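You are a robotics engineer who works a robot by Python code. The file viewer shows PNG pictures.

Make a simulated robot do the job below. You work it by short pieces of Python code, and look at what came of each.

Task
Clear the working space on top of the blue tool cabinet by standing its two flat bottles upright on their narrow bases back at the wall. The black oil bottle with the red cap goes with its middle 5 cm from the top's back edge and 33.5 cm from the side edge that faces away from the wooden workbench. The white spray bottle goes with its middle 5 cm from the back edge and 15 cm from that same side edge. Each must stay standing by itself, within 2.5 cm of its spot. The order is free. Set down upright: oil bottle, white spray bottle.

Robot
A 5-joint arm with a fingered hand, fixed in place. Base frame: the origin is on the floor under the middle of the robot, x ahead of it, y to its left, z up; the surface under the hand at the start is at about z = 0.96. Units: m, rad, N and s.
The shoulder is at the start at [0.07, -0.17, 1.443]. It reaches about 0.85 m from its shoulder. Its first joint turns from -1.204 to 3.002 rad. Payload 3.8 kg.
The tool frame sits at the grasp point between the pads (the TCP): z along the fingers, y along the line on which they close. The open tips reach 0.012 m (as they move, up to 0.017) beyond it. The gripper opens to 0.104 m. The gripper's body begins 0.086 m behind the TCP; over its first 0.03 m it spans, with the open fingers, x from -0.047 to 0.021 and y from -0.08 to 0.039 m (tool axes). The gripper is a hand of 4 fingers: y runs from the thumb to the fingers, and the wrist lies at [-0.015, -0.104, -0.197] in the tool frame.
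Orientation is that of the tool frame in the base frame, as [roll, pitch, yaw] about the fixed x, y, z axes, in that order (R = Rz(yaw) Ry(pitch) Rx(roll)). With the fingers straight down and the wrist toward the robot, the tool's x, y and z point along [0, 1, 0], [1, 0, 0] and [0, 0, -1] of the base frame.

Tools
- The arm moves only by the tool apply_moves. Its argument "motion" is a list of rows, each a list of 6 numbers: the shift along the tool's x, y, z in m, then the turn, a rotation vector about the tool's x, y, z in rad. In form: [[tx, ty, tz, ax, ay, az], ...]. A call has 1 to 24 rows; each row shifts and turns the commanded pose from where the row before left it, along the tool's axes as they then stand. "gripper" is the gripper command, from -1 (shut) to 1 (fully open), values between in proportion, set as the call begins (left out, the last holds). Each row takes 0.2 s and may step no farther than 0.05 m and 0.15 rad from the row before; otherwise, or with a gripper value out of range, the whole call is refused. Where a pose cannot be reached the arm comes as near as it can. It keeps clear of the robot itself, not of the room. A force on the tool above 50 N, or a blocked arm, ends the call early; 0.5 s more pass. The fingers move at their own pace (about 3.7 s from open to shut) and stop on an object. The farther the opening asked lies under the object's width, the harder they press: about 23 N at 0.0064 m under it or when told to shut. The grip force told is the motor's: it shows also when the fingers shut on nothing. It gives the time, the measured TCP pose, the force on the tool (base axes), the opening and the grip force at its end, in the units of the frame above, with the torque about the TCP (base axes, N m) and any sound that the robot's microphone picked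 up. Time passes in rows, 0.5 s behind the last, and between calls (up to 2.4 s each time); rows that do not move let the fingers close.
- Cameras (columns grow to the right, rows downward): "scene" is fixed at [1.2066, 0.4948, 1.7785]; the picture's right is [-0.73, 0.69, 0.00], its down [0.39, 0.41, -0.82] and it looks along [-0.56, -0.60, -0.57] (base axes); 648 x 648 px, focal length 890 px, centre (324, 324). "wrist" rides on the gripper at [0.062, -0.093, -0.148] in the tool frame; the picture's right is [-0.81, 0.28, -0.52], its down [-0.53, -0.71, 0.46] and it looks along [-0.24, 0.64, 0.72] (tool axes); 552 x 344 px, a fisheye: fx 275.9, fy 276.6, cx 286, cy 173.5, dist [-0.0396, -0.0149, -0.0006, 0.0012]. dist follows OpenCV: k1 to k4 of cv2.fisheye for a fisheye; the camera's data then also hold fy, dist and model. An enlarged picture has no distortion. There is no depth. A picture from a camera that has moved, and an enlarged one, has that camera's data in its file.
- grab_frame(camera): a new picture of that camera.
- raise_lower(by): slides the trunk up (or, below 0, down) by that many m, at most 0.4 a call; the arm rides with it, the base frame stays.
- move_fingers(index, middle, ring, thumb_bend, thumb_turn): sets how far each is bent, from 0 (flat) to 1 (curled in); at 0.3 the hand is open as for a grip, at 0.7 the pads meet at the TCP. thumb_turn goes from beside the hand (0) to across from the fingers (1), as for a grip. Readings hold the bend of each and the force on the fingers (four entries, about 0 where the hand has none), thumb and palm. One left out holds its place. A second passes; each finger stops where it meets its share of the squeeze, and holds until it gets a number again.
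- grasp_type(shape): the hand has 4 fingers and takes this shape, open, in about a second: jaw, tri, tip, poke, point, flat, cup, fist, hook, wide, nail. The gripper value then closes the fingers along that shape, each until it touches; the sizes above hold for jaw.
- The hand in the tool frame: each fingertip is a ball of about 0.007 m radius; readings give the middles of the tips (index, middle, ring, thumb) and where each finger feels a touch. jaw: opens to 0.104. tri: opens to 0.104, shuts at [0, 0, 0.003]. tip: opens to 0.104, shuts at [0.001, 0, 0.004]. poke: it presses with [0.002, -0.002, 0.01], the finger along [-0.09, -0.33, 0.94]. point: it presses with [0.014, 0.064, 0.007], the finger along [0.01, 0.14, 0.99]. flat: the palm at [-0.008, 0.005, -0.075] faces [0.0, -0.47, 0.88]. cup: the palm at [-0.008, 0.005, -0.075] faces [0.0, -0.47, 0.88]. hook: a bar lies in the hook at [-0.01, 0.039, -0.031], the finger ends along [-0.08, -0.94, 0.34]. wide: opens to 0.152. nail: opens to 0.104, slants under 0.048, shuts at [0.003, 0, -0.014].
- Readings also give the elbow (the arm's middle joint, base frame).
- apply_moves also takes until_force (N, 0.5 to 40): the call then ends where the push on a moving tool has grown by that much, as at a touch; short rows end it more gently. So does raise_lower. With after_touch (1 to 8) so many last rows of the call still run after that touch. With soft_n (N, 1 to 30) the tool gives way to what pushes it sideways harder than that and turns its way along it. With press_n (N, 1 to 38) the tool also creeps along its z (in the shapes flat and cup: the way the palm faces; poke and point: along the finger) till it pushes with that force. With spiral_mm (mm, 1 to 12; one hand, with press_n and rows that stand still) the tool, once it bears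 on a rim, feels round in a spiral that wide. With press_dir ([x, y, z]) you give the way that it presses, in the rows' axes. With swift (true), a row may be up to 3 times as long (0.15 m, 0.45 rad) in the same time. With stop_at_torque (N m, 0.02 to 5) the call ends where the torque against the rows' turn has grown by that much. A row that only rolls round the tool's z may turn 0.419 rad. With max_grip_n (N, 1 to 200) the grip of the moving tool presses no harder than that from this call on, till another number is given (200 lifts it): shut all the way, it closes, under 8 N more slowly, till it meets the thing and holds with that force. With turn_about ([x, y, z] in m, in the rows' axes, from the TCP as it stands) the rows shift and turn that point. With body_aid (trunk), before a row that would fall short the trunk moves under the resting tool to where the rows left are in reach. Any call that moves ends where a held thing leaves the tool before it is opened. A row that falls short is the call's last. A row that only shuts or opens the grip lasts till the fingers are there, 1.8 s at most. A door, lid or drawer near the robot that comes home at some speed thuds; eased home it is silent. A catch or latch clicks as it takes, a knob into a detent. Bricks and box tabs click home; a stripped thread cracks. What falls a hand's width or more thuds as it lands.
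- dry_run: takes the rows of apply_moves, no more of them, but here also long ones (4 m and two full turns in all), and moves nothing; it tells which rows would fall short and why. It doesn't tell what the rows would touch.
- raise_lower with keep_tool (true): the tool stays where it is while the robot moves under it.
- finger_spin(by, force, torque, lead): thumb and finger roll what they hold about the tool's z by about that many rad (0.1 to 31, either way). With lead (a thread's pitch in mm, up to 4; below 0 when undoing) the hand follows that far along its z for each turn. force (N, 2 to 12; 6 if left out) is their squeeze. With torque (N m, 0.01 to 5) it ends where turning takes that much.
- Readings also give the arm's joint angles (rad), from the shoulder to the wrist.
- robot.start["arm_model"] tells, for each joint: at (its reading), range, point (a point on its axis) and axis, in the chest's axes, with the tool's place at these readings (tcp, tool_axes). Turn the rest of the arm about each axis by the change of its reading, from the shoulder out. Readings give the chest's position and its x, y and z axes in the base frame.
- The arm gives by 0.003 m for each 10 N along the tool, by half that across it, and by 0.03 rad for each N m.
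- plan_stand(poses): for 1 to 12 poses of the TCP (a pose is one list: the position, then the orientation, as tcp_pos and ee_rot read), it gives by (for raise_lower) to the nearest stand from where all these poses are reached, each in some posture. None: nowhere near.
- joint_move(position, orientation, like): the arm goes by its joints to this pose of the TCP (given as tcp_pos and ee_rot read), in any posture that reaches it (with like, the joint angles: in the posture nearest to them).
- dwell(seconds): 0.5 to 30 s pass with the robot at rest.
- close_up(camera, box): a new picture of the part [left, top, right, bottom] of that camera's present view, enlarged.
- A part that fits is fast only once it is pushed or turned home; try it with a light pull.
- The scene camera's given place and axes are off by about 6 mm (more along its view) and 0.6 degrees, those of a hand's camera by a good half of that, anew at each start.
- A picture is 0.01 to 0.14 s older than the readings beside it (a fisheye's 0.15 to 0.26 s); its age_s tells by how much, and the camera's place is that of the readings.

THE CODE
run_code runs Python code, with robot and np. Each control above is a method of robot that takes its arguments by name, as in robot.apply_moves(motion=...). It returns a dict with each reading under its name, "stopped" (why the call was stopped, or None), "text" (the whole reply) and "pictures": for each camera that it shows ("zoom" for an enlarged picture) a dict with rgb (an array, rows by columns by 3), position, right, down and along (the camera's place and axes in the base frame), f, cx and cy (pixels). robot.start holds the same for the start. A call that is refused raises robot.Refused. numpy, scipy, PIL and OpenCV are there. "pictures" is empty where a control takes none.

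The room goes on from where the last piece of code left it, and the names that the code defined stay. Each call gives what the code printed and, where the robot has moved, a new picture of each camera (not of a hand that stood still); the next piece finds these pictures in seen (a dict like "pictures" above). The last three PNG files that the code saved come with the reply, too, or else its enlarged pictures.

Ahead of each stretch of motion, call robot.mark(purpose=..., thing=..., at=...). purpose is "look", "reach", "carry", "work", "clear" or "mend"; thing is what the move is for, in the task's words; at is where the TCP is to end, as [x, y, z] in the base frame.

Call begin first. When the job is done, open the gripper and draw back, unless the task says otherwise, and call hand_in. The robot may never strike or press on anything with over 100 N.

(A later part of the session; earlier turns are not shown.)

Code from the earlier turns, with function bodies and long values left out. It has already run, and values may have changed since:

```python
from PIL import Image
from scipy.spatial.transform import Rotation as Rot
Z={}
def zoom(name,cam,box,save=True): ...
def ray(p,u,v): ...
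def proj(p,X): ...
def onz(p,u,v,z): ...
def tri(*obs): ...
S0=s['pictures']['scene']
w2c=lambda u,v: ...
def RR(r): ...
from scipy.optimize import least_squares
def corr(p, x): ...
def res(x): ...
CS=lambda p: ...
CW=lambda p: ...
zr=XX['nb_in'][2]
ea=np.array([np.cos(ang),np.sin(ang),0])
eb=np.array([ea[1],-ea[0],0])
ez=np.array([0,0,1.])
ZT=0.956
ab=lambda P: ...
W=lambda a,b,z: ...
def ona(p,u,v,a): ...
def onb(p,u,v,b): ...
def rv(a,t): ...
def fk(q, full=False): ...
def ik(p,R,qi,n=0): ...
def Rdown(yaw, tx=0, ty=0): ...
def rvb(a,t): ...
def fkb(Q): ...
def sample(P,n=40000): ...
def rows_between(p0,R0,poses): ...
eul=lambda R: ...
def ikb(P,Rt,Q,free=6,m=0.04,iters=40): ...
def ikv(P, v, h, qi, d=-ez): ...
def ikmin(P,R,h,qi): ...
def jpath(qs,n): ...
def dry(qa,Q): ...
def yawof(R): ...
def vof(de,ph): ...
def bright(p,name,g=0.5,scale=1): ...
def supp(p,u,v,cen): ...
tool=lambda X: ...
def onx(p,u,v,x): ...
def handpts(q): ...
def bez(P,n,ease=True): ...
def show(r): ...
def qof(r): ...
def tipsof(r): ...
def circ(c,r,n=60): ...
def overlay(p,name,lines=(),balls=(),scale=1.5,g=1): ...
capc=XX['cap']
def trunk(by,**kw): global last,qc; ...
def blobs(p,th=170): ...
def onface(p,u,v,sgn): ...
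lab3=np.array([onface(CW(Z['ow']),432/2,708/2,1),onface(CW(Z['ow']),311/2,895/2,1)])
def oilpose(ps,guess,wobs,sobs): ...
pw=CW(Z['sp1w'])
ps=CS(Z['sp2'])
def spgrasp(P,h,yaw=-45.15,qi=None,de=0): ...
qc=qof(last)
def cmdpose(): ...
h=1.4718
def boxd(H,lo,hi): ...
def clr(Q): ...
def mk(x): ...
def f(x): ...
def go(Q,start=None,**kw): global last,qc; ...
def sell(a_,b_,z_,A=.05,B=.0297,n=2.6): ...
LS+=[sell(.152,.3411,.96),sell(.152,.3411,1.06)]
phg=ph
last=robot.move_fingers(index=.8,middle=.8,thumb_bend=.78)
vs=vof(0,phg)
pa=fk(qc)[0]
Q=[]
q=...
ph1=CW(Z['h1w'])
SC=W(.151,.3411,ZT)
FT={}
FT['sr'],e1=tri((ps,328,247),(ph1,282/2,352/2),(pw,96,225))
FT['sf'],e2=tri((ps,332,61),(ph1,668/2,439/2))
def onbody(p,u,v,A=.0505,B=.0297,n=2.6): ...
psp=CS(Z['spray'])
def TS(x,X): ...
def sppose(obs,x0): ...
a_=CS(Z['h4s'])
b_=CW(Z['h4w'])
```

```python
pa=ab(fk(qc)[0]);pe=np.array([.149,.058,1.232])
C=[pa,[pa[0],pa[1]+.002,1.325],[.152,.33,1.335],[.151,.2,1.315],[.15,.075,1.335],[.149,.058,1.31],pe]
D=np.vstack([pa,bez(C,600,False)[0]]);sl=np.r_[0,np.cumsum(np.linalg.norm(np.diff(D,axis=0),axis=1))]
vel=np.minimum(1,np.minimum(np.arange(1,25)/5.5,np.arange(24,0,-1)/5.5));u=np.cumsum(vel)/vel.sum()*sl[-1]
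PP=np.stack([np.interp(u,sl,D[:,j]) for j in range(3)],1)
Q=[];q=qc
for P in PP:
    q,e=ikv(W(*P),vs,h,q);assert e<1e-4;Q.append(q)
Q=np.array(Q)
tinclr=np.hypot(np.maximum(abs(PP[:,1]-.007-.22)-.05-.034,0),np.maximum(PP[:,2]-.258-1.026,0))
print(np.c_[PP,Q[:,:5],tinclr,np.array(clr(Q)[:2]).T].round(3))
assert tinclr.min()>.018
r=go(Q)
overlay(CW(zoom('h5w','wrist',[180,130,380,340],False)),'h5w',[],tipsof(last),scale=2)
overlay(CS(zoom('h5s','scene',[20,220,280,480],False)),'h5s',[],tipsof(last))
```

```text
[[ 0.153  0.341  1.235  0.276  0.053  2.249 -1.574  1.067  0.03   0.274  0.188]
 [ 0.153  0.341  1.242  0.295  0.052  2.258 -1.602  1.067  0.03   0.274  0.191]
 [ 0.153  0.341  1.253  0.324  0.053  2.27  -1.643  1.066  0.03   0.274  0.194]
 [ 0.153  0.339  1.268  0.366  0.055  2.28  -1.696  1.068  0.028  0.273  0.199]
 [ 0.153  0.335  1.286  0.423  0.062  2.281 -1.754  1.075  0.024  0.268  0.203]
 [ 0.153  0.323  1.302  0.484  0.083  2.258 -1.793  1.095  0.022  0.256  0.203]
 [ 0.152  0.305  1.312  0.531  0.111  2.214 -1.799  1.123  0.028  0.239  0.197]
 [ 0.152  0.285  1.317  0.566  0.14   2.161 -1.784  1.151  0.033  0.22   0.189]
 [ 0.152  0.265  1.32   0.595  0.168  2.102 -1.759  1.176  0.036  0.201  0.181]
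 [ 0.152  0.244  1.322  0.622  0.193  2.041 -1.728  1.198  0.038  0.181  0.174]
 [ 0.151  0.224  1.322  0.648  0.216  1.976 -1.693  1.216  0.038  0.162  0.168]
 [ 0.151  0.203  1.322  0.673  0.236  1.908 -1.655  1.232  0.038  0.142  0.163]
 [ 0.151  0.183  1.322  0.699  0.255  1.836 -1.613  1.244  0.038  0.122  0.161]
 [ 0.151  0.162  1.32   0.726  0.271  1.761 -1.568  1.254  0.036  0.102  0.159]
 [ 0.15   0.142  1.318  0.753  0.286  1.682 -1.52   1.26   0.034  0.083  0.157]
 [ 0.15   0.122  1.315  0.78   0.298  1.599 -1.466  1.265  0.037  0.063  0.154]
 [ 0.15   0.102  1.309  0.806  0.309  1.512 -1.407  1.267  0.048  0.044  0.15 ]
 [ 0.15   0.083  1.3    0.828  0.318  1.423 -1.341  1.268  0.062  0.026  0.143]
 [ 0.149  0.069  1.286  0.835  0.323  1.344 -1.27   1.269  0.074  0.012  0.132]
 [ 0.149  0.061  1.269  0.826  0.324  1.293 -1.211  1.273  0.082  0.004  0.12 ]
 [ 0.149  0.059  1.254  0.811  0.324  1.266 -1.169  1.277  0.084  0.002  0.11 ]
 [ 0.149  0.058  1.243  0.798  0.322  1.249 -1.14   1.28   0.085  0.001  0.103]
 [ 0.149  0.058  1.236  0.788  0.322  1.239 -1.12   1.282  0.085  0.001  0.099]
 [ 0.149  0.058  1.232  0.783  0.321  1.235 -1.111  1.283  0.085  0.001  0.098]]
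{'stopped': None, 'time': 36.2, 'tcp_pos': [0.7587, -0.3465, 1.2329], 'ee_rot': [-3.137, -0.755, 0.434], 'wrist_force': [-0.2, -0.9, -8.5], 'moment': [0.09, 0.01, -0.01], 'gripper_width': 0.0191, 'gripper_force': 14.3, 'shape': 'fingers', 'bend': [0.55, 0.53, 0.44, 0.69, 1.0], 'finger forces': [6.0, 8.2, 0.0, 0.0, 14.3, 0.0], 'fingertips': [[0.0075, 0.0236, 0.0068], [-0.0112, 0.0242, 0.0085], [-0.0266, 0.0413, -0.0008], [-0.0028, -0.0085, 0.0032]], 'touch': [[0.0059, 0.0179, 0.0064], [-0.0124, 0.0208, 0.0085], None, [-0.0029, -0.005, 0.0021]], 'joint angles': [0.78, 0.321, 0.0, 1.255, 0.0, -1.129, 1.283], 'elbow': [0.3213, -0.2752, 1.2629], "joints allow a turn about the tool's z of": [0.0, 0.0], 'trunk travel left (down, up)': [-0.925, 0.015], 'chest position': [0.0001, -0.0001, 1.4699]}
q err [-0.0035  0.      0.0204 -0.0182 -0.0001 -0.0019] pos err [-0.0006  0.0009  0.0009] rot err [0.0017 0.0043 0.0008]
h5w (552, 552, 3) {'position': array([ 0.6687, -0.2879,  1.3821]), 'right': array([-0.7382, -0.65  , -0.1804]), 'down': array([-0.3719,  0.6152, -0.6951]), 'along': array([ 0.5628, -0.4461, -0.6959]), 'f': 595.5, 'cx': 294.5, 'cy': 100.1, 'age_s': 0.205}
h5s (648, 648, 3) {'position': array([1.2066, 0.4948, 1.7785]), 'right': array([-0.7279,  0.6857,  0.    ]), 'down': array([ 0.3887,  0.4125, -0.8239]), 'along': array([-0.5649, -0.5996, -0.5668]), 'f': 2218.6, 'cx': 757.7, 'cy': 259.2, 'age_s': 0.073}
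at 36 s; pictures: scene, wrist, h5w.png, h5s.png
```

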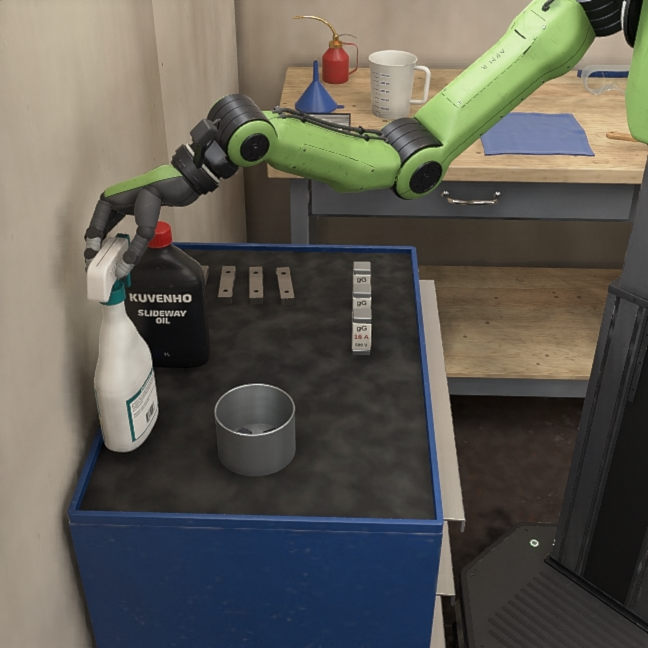

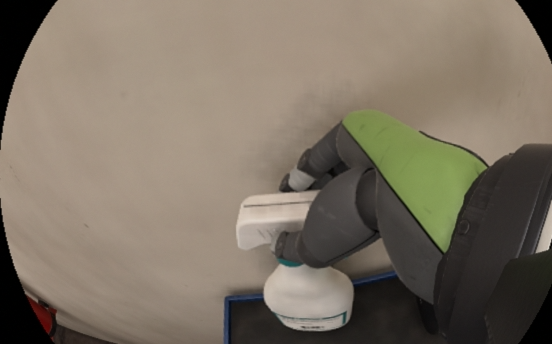

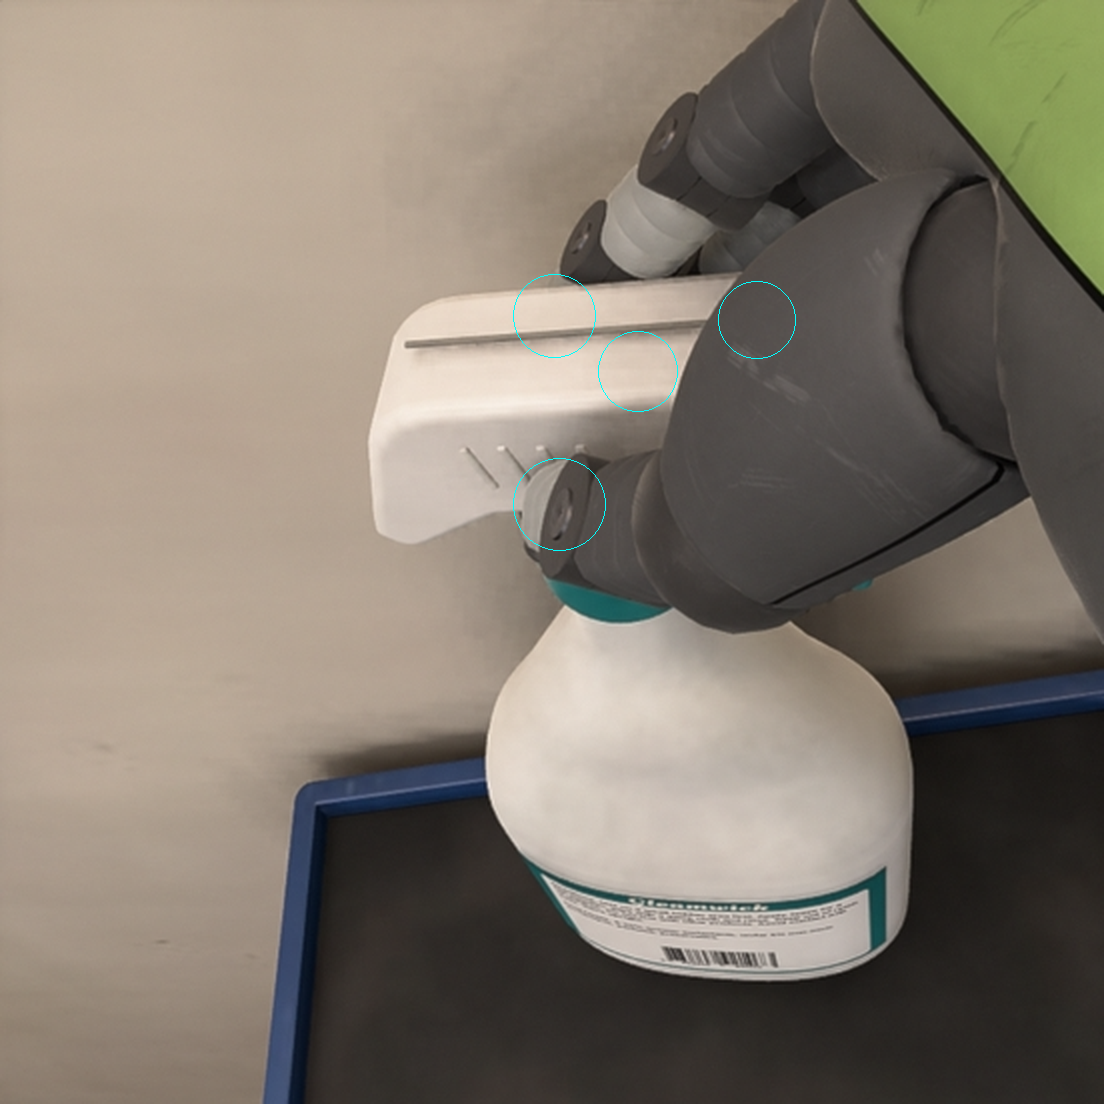

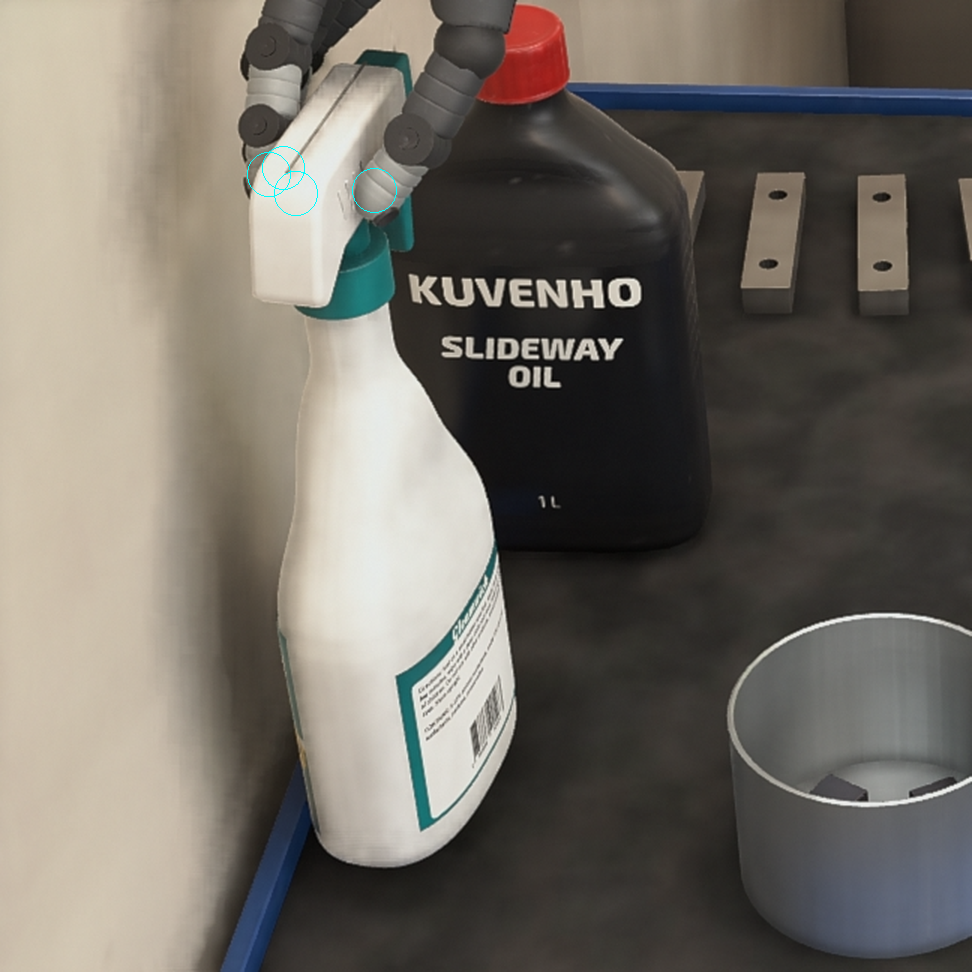

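```python
FT['rt']=W(.151-.0435,.3411+.0192,1.0445)
a_=CS(Z['h5s']);b_=CW(Z['h5w'])
xsn=sppose([(a_,1.5,'sr',(287,172)),(a_,1.5,'sf',(362,64)),(a_,1.5,'lt',(285,637)),
(b_,2,'sr',(405,345)),(b_,2,'r1',(464,450)),(b_,2,'r4',(580,447)),(b_,2,'wt',(887,866))],[.15,.05,.97,0,0,-.1])
print(ab(last['tcp_pos']),[supp(a_,u/1.5,v/1.5,xsn[:2]) for u,v in[(282,670),(311,820),(498,560),(516,720)]])
```

```text
[-1.1  0.8  1.7 -1.7  0.5  1.6 -0.9  0.2  0.  -0.3  1.  -0.5 -0.  -1.2]
base [0.1516 0.0473 0.9765] rot a,b,z [ 0.6644  0.1427 -8.6998]
[0.1488 0.0591 1.2329] [(np.float64(-110.3), np.float64(0.0385)), (np.float64(-110.2), np.float64(0.0381)), (np.float64(74.5), np.float64(0.0403)), (np.float64(74.4), np.float64(0.039))]
at 36 s; pictures: none, as the robot has not moved
```

```python
PP,tt=bez([fk(qc)[0],W(.148,.0605,1.2095)],6)
Q=[];q=qc
for P in PP:
    q,e=ikv(P,vs,h,q);assert e<1e-4;Q.append(q)
r=go(Q,until_force=14)
overlay(CS(zoom('h6s','scene',[20,220,280,480],False)),'h6s',[sell(.15,.05,.958)],[])
```

```text
{'stopped': None, 'time': 37.8, 'tcp_pos': [0.7564, -0.3433, 1.2121], 'ee_rot': [-3.134, -0.761, 0.437], 'wrist_force': [-0.2, 0.2, -6.7], 'moment': [0.02, 0.01, 0.0], 'gripper_width': 0.0191, 'gripper_force': 14.7, 'shape': 'fingers', 'bend': [0.55, 0.53, 0.44, 0.69, 1.0], 'finger forces': [5.9, 8.6, 0.0, 0.0, 14.4, 0.0], 'fingertips': [[0.0075, 0.0236, 0.0068], [-0.0112, 0.0242, 0.0085], [-0.0266, 0.0413, -0.0008], [-0.0028, -0.0085, 0.0032]], 'touch': [[0.006, 0.0178, 0.0064], [-0.0121, 0.0213, 0.0084], None, [-0.0034, -0.0047, 0.0032]], 'joint angles': [0.752, 0.314, 0.0, 1.232, 0.0, -1.077, 1.292], 'elbow': [0.31, -0.2777, 1.2564], "joints allow a turn about the tool's z of": [0.0, 0.0], 'trunk travel left (down, up)': [-0.925, 0.015], 'chest position':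 [-0.0004, 0.0001, 1.47]}
q err [-0.     -0.001   0.0195 -0.0202  0.0054 -0.0018] pos err [-0.0019  0.0016  0.0026] rot err [ 0.0062 -0.0002 -0.0034]
h6s (648, 648, 3) {'position': array([1.2066, 0.4948, 1.7785]), 'right': array([-0.7279,  0.6857,  0.    ]), 'down': array([ 0.3887,  0.4125, -0.8239]), 'along': array([-0.5649, -0.5996, -0.5668]), 'f': 2218.6, 'cx': 757.7, 'cy': 259.2, 'age_s': 0.073}
at 38 s; pictures: scene, wrist, h6s.png
```

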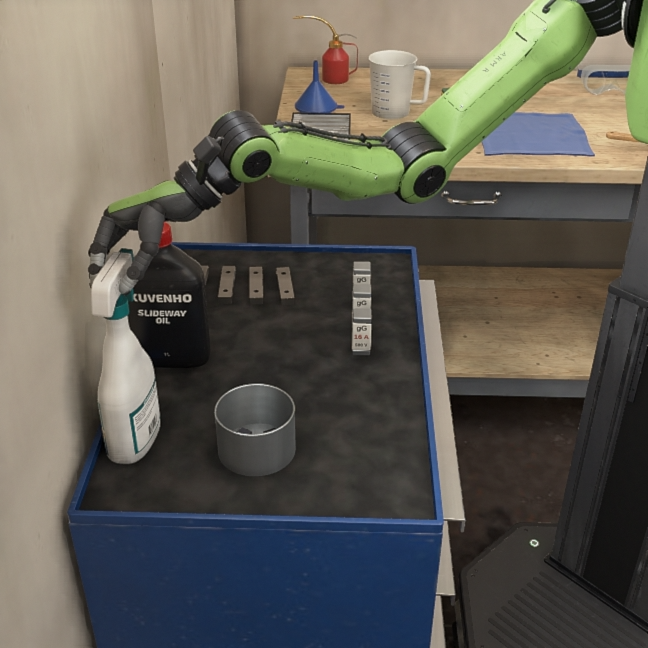

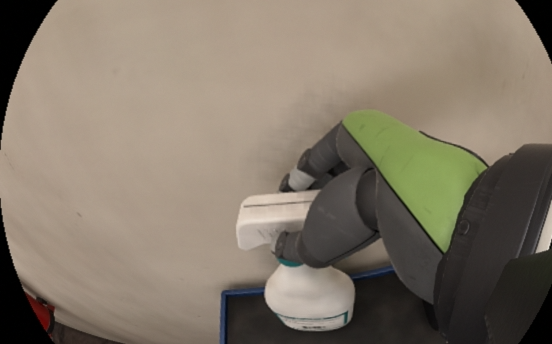

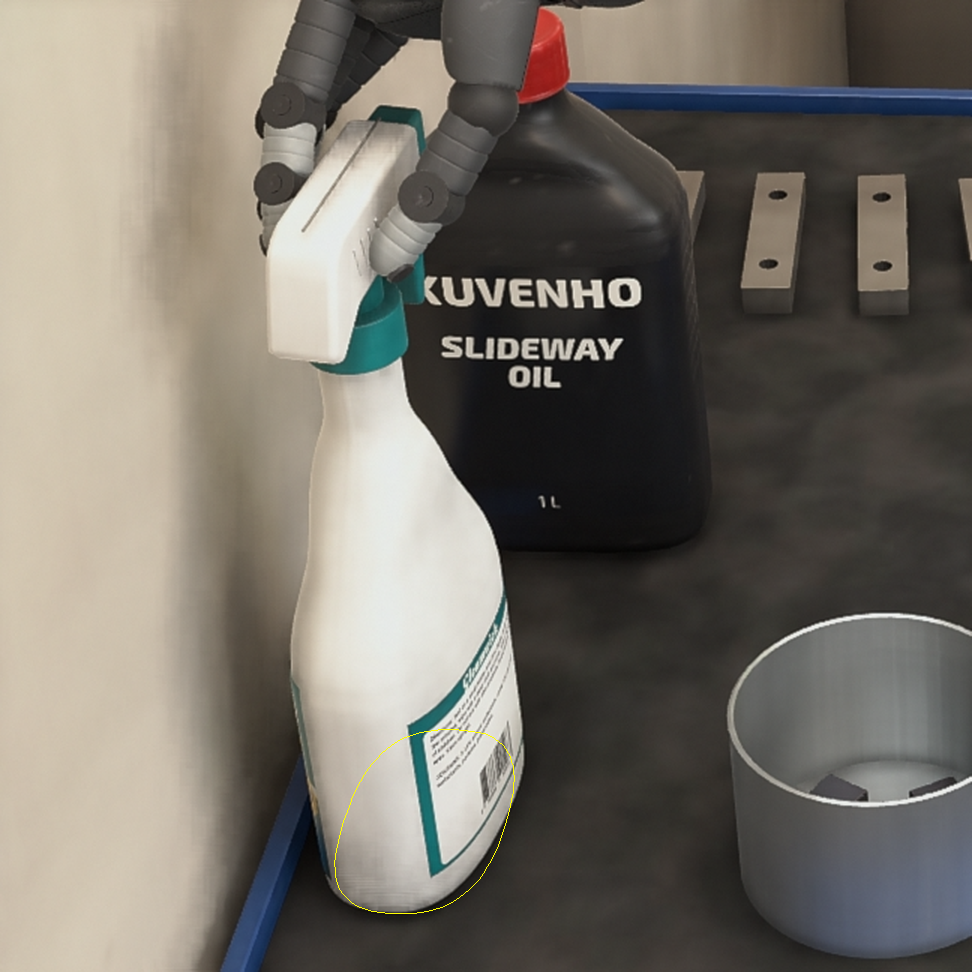

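```python
q,e=ikv(W(.148,.058,1.206),vs,h,qc)
r=go([q])
if last['wrist_force'][2]>-5:
    robot.mark(purpose='clear',thing='white spray bottle',at=[float(x) for x in W(.23,.19,1.35)])
    last=robot.move_fingers(index=.46,middle=.46,thumb_bend=.5);show(last)
overlay(CS(zoom('h7s','scene',[60,190,200,330],False)),'h7s',[],tipsof(last))
overlay(CW(zoom('h7w','wrist',[180,130,380,340],False)),'h7w',[],tipsof(last),scale=2)
```

```text
{'stopped': None, 'time': 38.3, 'tcp_pos': [0.7587, -0.3448, 1.2101], 'ee_rot': [-3.138, -0.763, 0.441], 'wrist_force': [0.1, 0.9, -2.6], 'moment': [0.02, 0.03, -0.01], 'gripper_width': 0.0193, 'gripper_force': 14.8, 'shape': 'fingers', 'bend': [0.55, 0.53, 0.44, 0.69, 1.0], 'finger forces': [6.6, 8.5, 0.0, 0.0, 15.3, 0.1], 'fingertips': [[0.0075, 0.0236, 0.0068], [-0.0112, 0.0242, 0.0085], [-0.0266, 0.0413, -0.0008], [-0.0028, -0.0085, 0.0032]], 'touch': [[0.0058, 0.0186, 0.0061], [-0.012, 0.0213, 0.0086], None, [-0.002, -0.0051, 0.003]], 'joint angles': [0.754, 0.316, 0.0, 1.216, 0.0, -1.061, 1.29], 'elbow': [0.3118, -0.2742, 1.2553], "joints allow a turn about the tool's z of": [0.0, 0.0], 'trunk travel left (down, up)': [-0.925, 0.015], 'chest position': [0.0014, -0.0, 1.4701]}
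q err [-0.0013  0.0007  0.0231 -0.0207  0.004  -0.0017] pos err [-0.0013  0.0019  0.0041] rot err [ 0.0044 -0.0032 -0.0016]
{'stopped': None, 'time': 40.1, 'tcp_pos': [0.7594, -0.3458, 1.2056], 'ee_rot': [-3.137, -0.76, 0.439], 'wrist_force': [-0.3, 0.0, -0.6], 'mean force': [0.01, 0.2, -0.12], 'moment': [-0.04, -0.01, 0.02], 'gripper_width': 0.0576, 'gripper_force': 0.0, 'shape': 'fingers', 'bend': [0.46, 0.46, 0.44, 0.5, 1.0], 'finger forces': [0.0, 0.0, 0.0, 0.0, 0.0, 0.0], 'fingertips': [[0.0056, 0.0373, 0.0041], [-0.0111, 0.0383, 0.0036], [-0.0266, 0.0413, -0.0008], [-0.0066, -0.033, 0.0024]], 'joint angles': [0.756, 0.314, 0.0, 1.199, 0.0, -1.049, 1.288], 'elbow': [0.311, -0.277, 1.2527], 'trunk travel left (down, up)': [-0.925, 0.015], 'chest position': [0.0015, -0.0001, 1.4701]}
h7s (648, 648, 3) {'position': array([1.2066, 0.4948, 1.7785]), 'right': array([-0.7279,  0.6857,  0.    ]), 'down': array([ 0.3887,  0.4125, -0.8239]), 'along': array([-0.5649, -0.5996, -0.5668]), 'f': 4120.3, 'cx': 1221.9, 'cy': 620.2, 'age_s': 0.059}
h7w (552, 552, 3) {'position': array([ 0.6682, -0.2875,  1.3547]), 'right': array([-0.7346, -0.6529, -0.1844]), 'down': array([-0.3728,  0.6155, -0.6943]), 'along': array([ 0.5668, -0.4413, -0.6957]), 'f': 595.5, 'cx': 294.5, 'cy': 100.1, 'age_s': 0.191}
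at 40 s; pictures: scene, wrist, h7s.png, h7w.png
```

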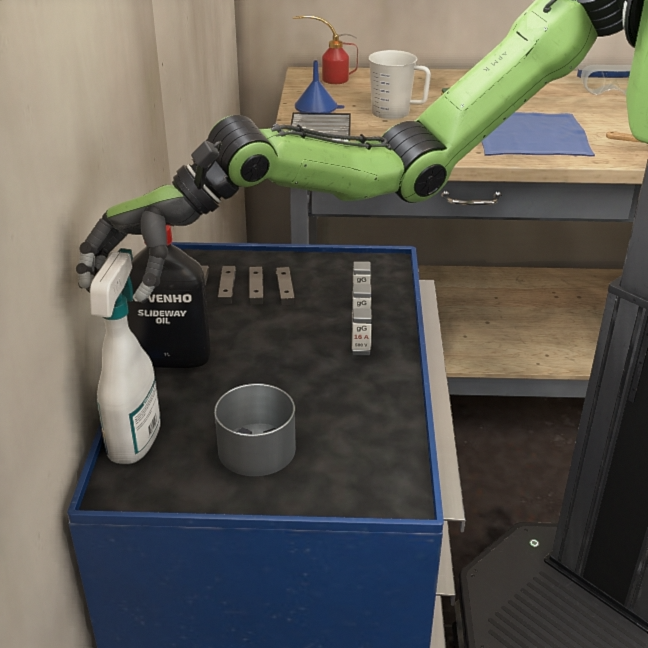

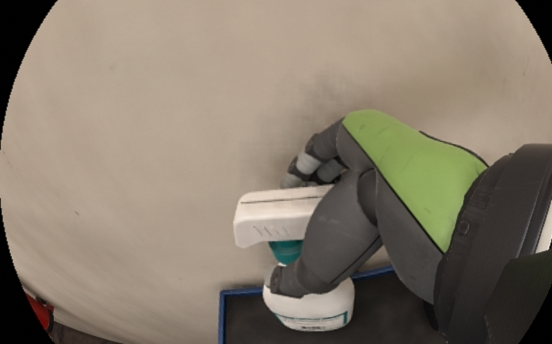

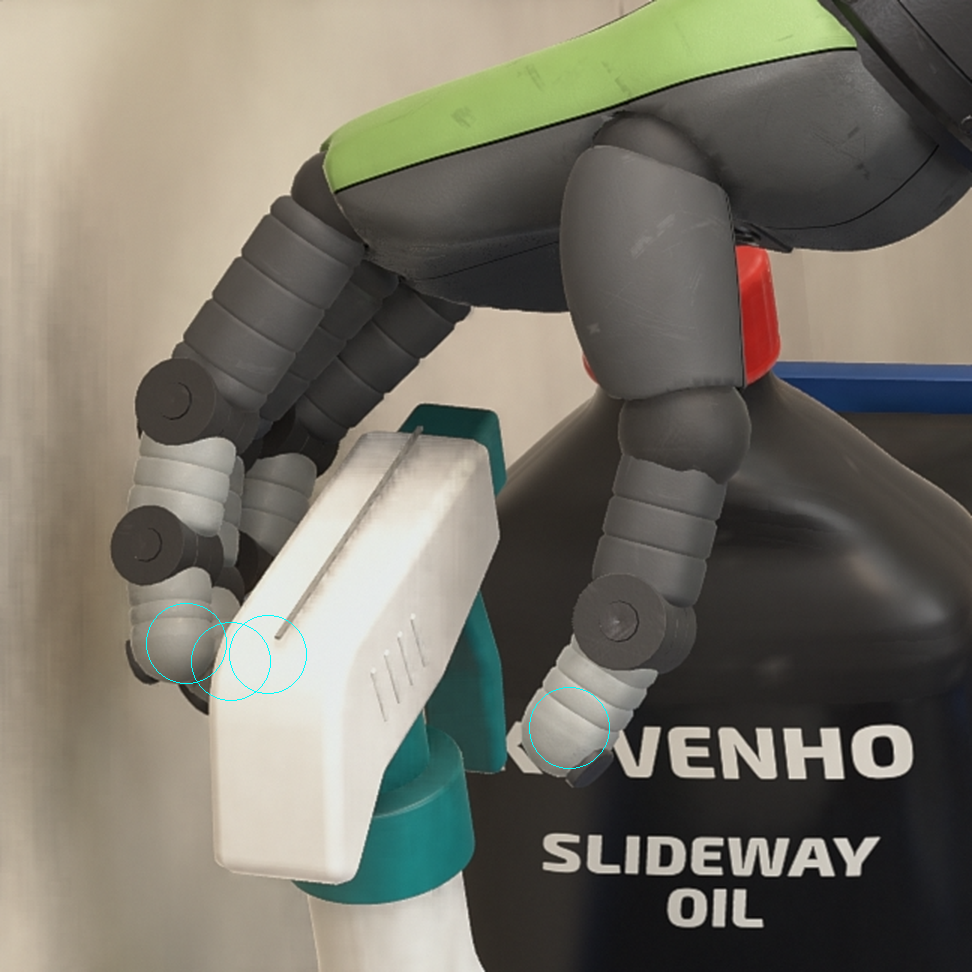

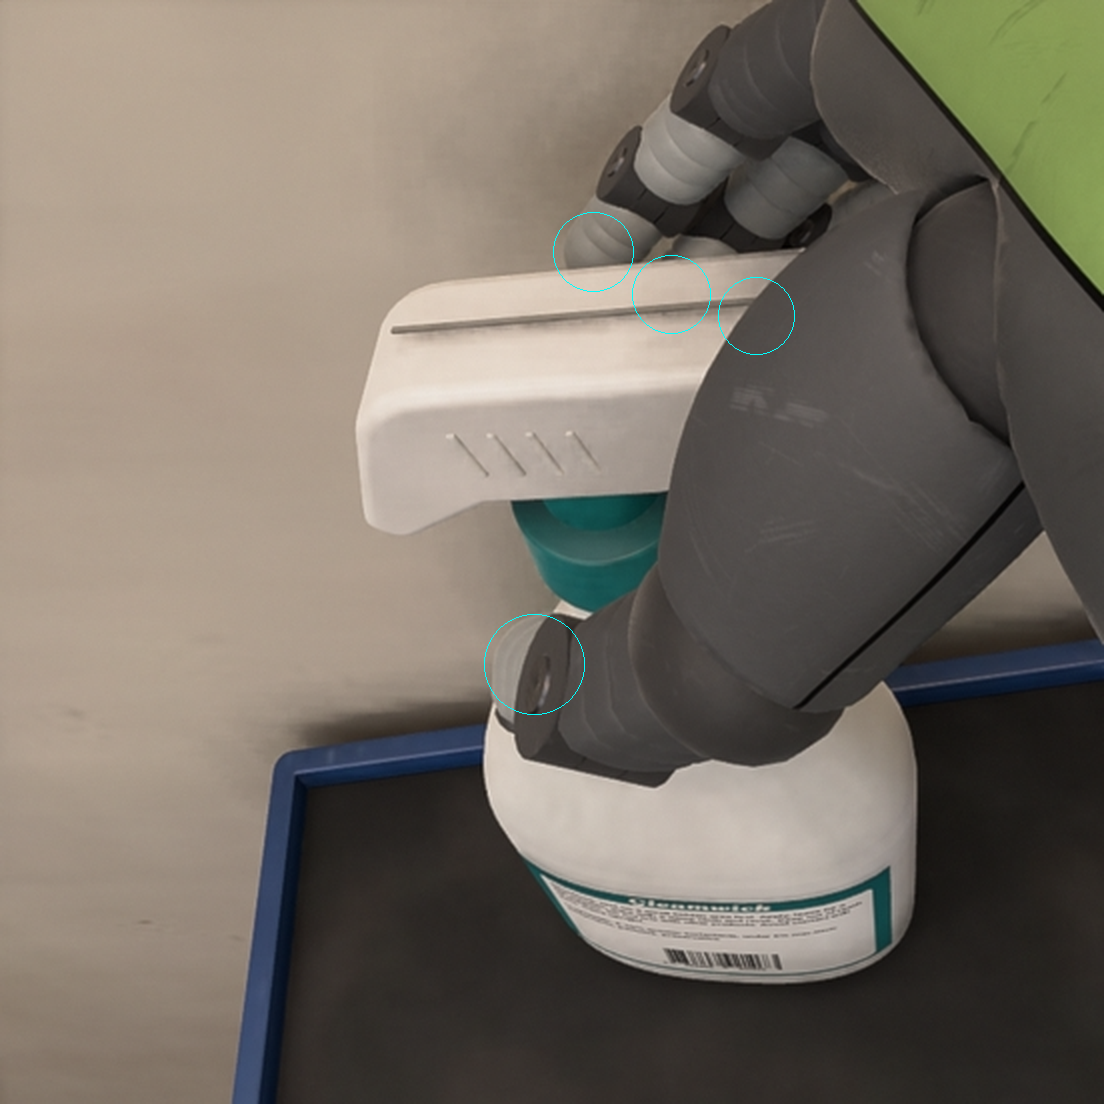

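```python
def path(C,n):
    Q=[];q=qc
    for P in bez([fk(qc)[0]]+[W(*c) for c in C],n)[0]:
        q,e=ikv(P,vs,h,q);assert e<1e-4;Q.append(q)
    return Q
robot.mark(purpose='clear',thing='white spray bottle',at=[float(x) for x in W(.21,.21,1.33)])
r=go(path([(.153,.0575,1.26),(.162,.062,1.29)],5))
r=go(path([(.172,.09,1.325),(.21,.21,1.33)],7),gripper=1)
LT=[circ(W(.15,.05,ZT),.025),circ(W(.335,.05,1.1843),.025)]
overlay(CS(zoom('f1s','scene',[40,210,300,470],False)),'f1s',[],[],scale=2,g=.75)
overlay(CW(zoom('f1w','wrist',[130,110,400,340],False)),'f1w',[],[],scale=2)
```

```text
{'stopped': None, 'time': 41.4, 'tcp_pos': [0.7466, -0.353, 1.2897], 'ee_rot': [3.137, -0.759, 0.407], 'wrist_force': [-0.5, 0.4, 0.4], 'moment': [-0.01, -0.04, 0.01], 'gripper_width': 0.0576, 'gripper_force': 0.1, 'shape': 'fingers', 'bend': [0.46, 0.46, 0.44, 0.5, 1.0], 'finger forces': [0.0, 0.1, 0.0, 0.0, 0.0, 0.0], 'fingertips': [[0.0056, 0.0373, 0.0041], [-0.0111, 0.0383, 0.0036], [-0.0266, 0.0413, -0.0008], [-0.0066, -0.033, 0.0024]], 'joint angles': [0.834, 0.346, 0.0, 1.358, 0.0, -1.288, 1.286], 'elbow': [0.3279, -0.283, 1.2759], "joints allow a turn about the tool's z of": [0.0, 0.0], 'trunk travel left (down, up)': [-0.925, 0.015], 'chest position': [0.0013, -0.0, 1.4701]}
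q err [-0.0024  0.0003  0.0083 -0.0045 -0.0016 -0.0017] pos err [-0.0007  0.0007 -0.0003] rot err [-0.0028 -0.002   0.0009]
{'stopped': None, 'time': 43.4, 'tcp_pos': [0.6069, -0.2828, 1.3295], 'ee_rot': [3.141, -0.757, 0.419], 'wrist_force': [-0.5, 0.1, 0.0], 'moment': [-0.01, 0.04, 0.02], 'gripper_width': 0.0955, 'gripper_force': 0.2, 'shape': 'tri', 'bend': [0.31, 0.3, 0.95, 0.35, 0.97], 'finger forces': [0.1, 0.0, 0.0, 0.0, 0.1, 0.0], 'fingertips': [[0.0091, 0.0579, 0.0033], [-0.0087, 0.0592, 0.0037], [-0.0249, -0.007, -0.055], [-0.0004, -0.0597, 0.0006]], 'joint angles': [0.609, 0.347, 0.0, 2.082, 0.0, -1.798, 1.353], 'elbow': [0.2758, -0.2841, 1.227], "joints allow a turn about the tool's z of": [0.0, 0.0], 'trunk travel left (down, up)': [-0.925, 0.015], 'chest position': [0.0018, -0.0001, 1.4701]}
q err [-0.0003  0.0002  0.0068 -0.0067 -0.0013 -0.0017] pos err [-0.002  -0.0001 -0.0005] rot err [-0.0009  0.0009 -0.0002]
f1s (648, 648, 3) {'position': array([1.2066, 0.4948, 1.7785]), 'right': array([-0.7279,  0.6857,  0.    ]), 'down': array([ 0.3887,  0.4125, -0.8239]), 'along': array([-0.5649, -0.5996, -0.5668]), 'f': 2218.6, 'cx': 707.8, 'cy': 284.1, 'age_s': 0.048}
f1w (552, 552, 3) {'position': array([ 0.5176, -0.2216,  1.4793]), 'right': array([-0.75  , -0.6354, -0.1835]), 'down': array([-0.3557,  0.6215, -0.698 ]), 'along': array([ 0.5576, -0.4583, -0.6921]), 'f': 418.4, 'cx': 331.1, 'cy': 155.8, 'age_s': 0.204}
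at 44 s; pictures: scene, wrist, f1s.png, f1w.png
```

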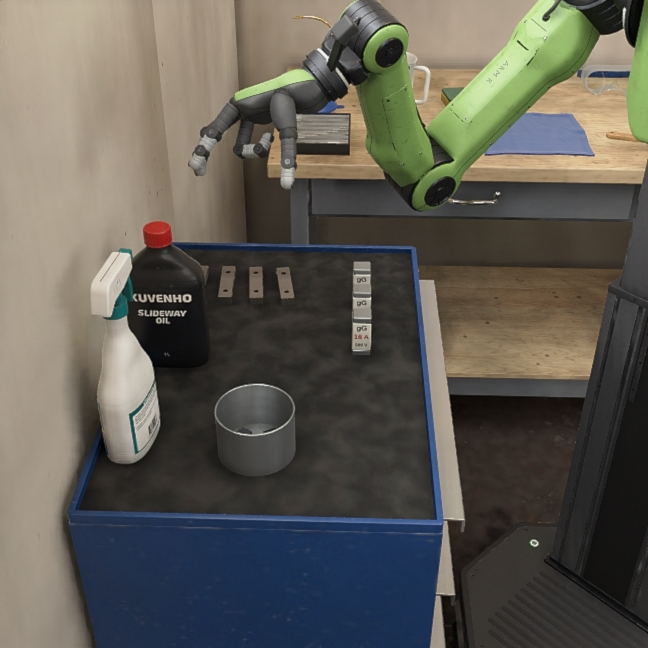

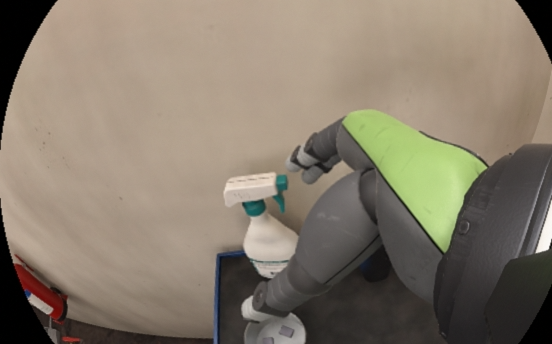

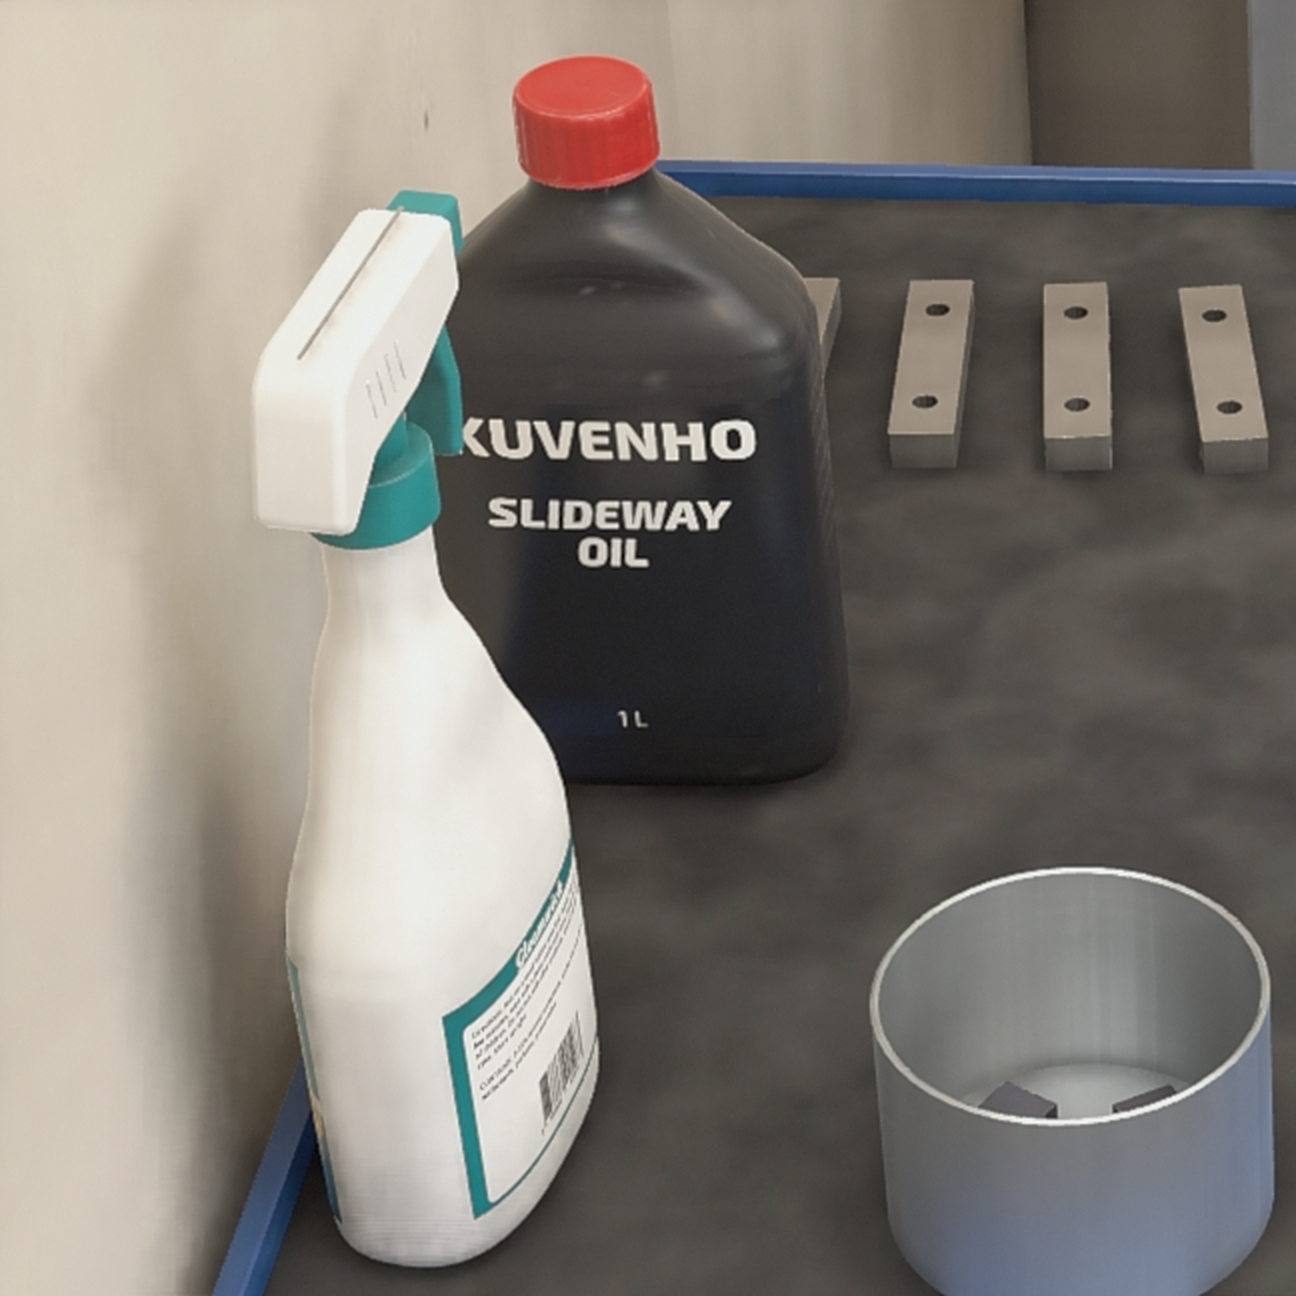

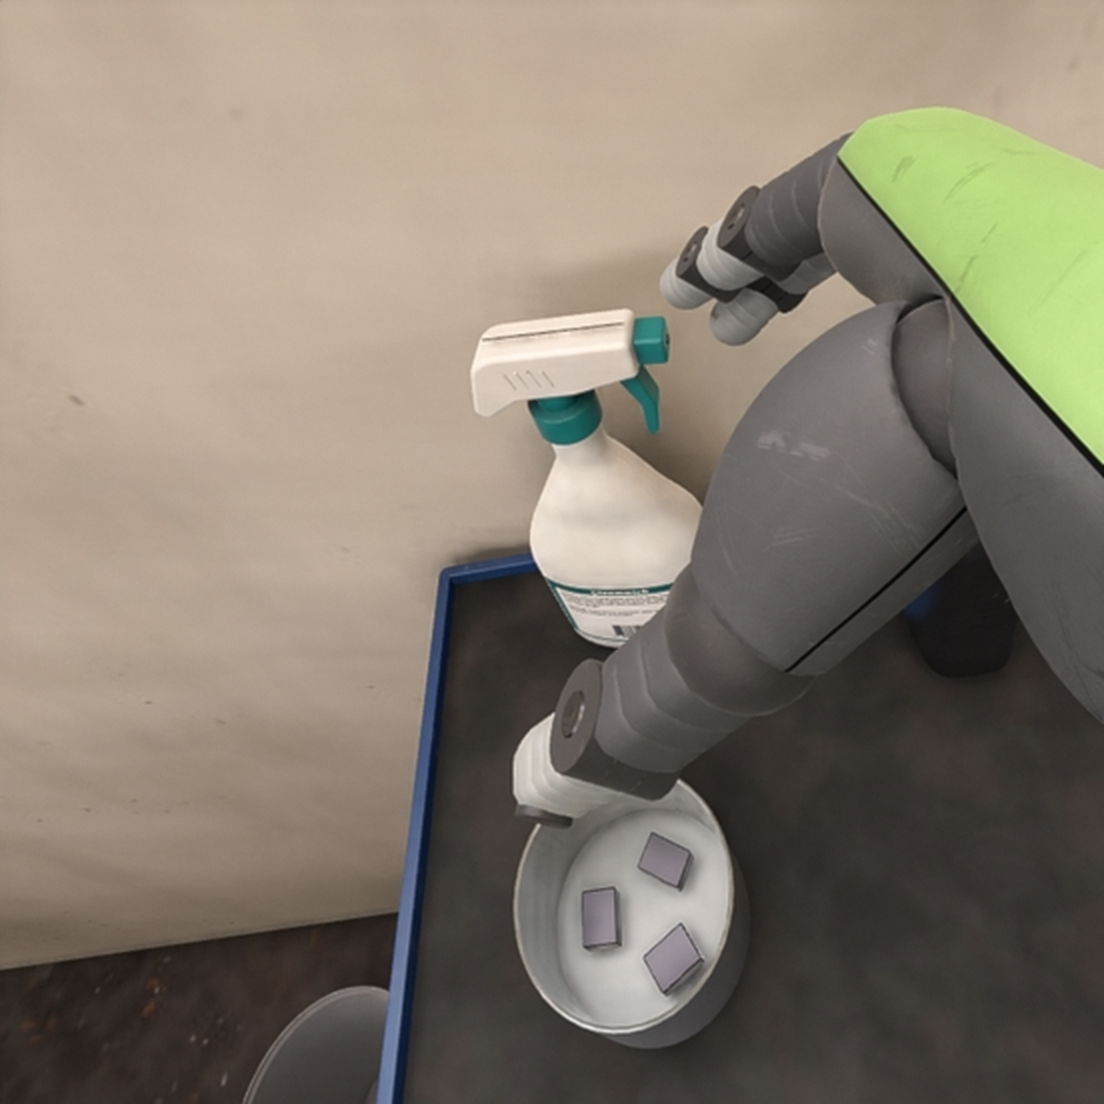

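```python
a_=CS(Z['f1s']);b_=CW(Z['f1w'])
xf=sppose([(a_,2,'sr',(299,359)),(a_,2,'sf',(401,208)),(a_,2,'lt',(296,965)),(a_,2,'lb',(341,1222)),
(b_,2,'sr',(482,340)),(b_,2,'sf',(625,324)),(b_,2,'r1',(503,375)),(b_,2,'r4',(541,372))],[.15,.05,.96,0,0,-.1])
print('corner from wrist',ab(onz(b_,439/2,568/2,zr)))
X,e=tri((a_,583/2,88/2),(CW(Z['o4w']),398,195));print('oil cap',ab(X),e)
x=oilpose(Z['ob4'],[[153,196],[477,198],[354,536]],[(CW(Z['o4w']),capc,(398,195),3),(CW(Z['o4w']),lab3[1],(131,317),2)],[(a_,capc,(583/2,88/2),1)])
p=CS(Z['ob4']);print('rim outer',ab(onz(p,62,647,zr)),ab(onz(p,129,472,zr)))
print('errors cm',100*np.hypot(x[0]-.335,x[1]-.05),100*np.hypot(xf[0]-.15,xf[1]-.05))
Image.fromarray(np.clip(np.abs(seen['scene']['rgb'].astype(int)-S0['rgb'])*3,0,255).astype(np.uint8)).save('diff.png')
```

```text
[-0.4 -0.   0.3 -0.6  0.5  1.  -0.4 -0.4 -0.1  0.3 -0.2 -0.   0.1 -0.   0.5 -0.1]
base [0.1516 0.0482 0.9559] rot a,b,z [ 0.7892  0.3995 -8.6035]
corner from wrist [-0.001  -0.0005  0.9667]
oil cap [0.3374 0.0696 1.1844] [0.0004, 0.0004]
20 [-0.9 -1.   1.1  0.8 -0.6  0.8  1.3 -1.5 -0.3 -0.1] 0.5047130819484985
base [0.3382 0.0695 0.9556] rot about a,b,z deg [0.0413 0.007  0.6563] cap [[0.3382 0.0696 1.1839]]
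rim outer [ 0.285  -0.001   0.9667] [ 0.3596 -0.0004  0.9667]
errors cm 1.9724706896662483 0.24535606485935596
at 44 s; pictures: diff.png
```

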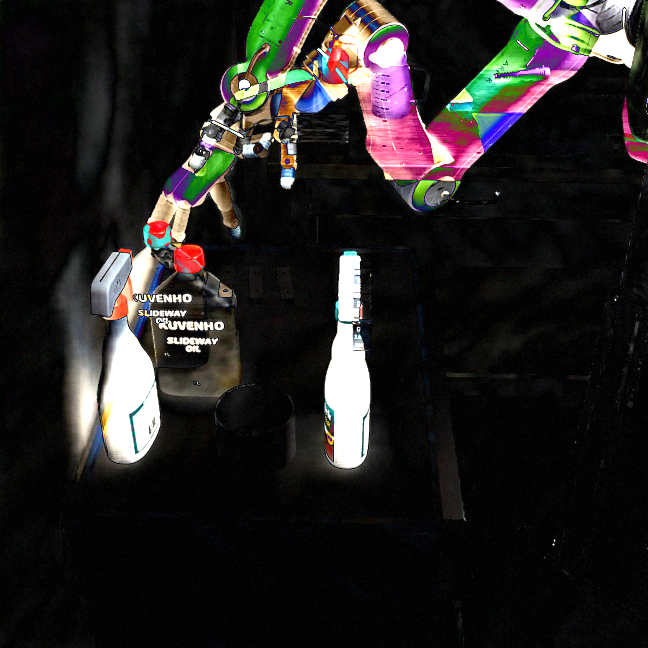

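Request:
hand_in()

```text
Handed in.
```

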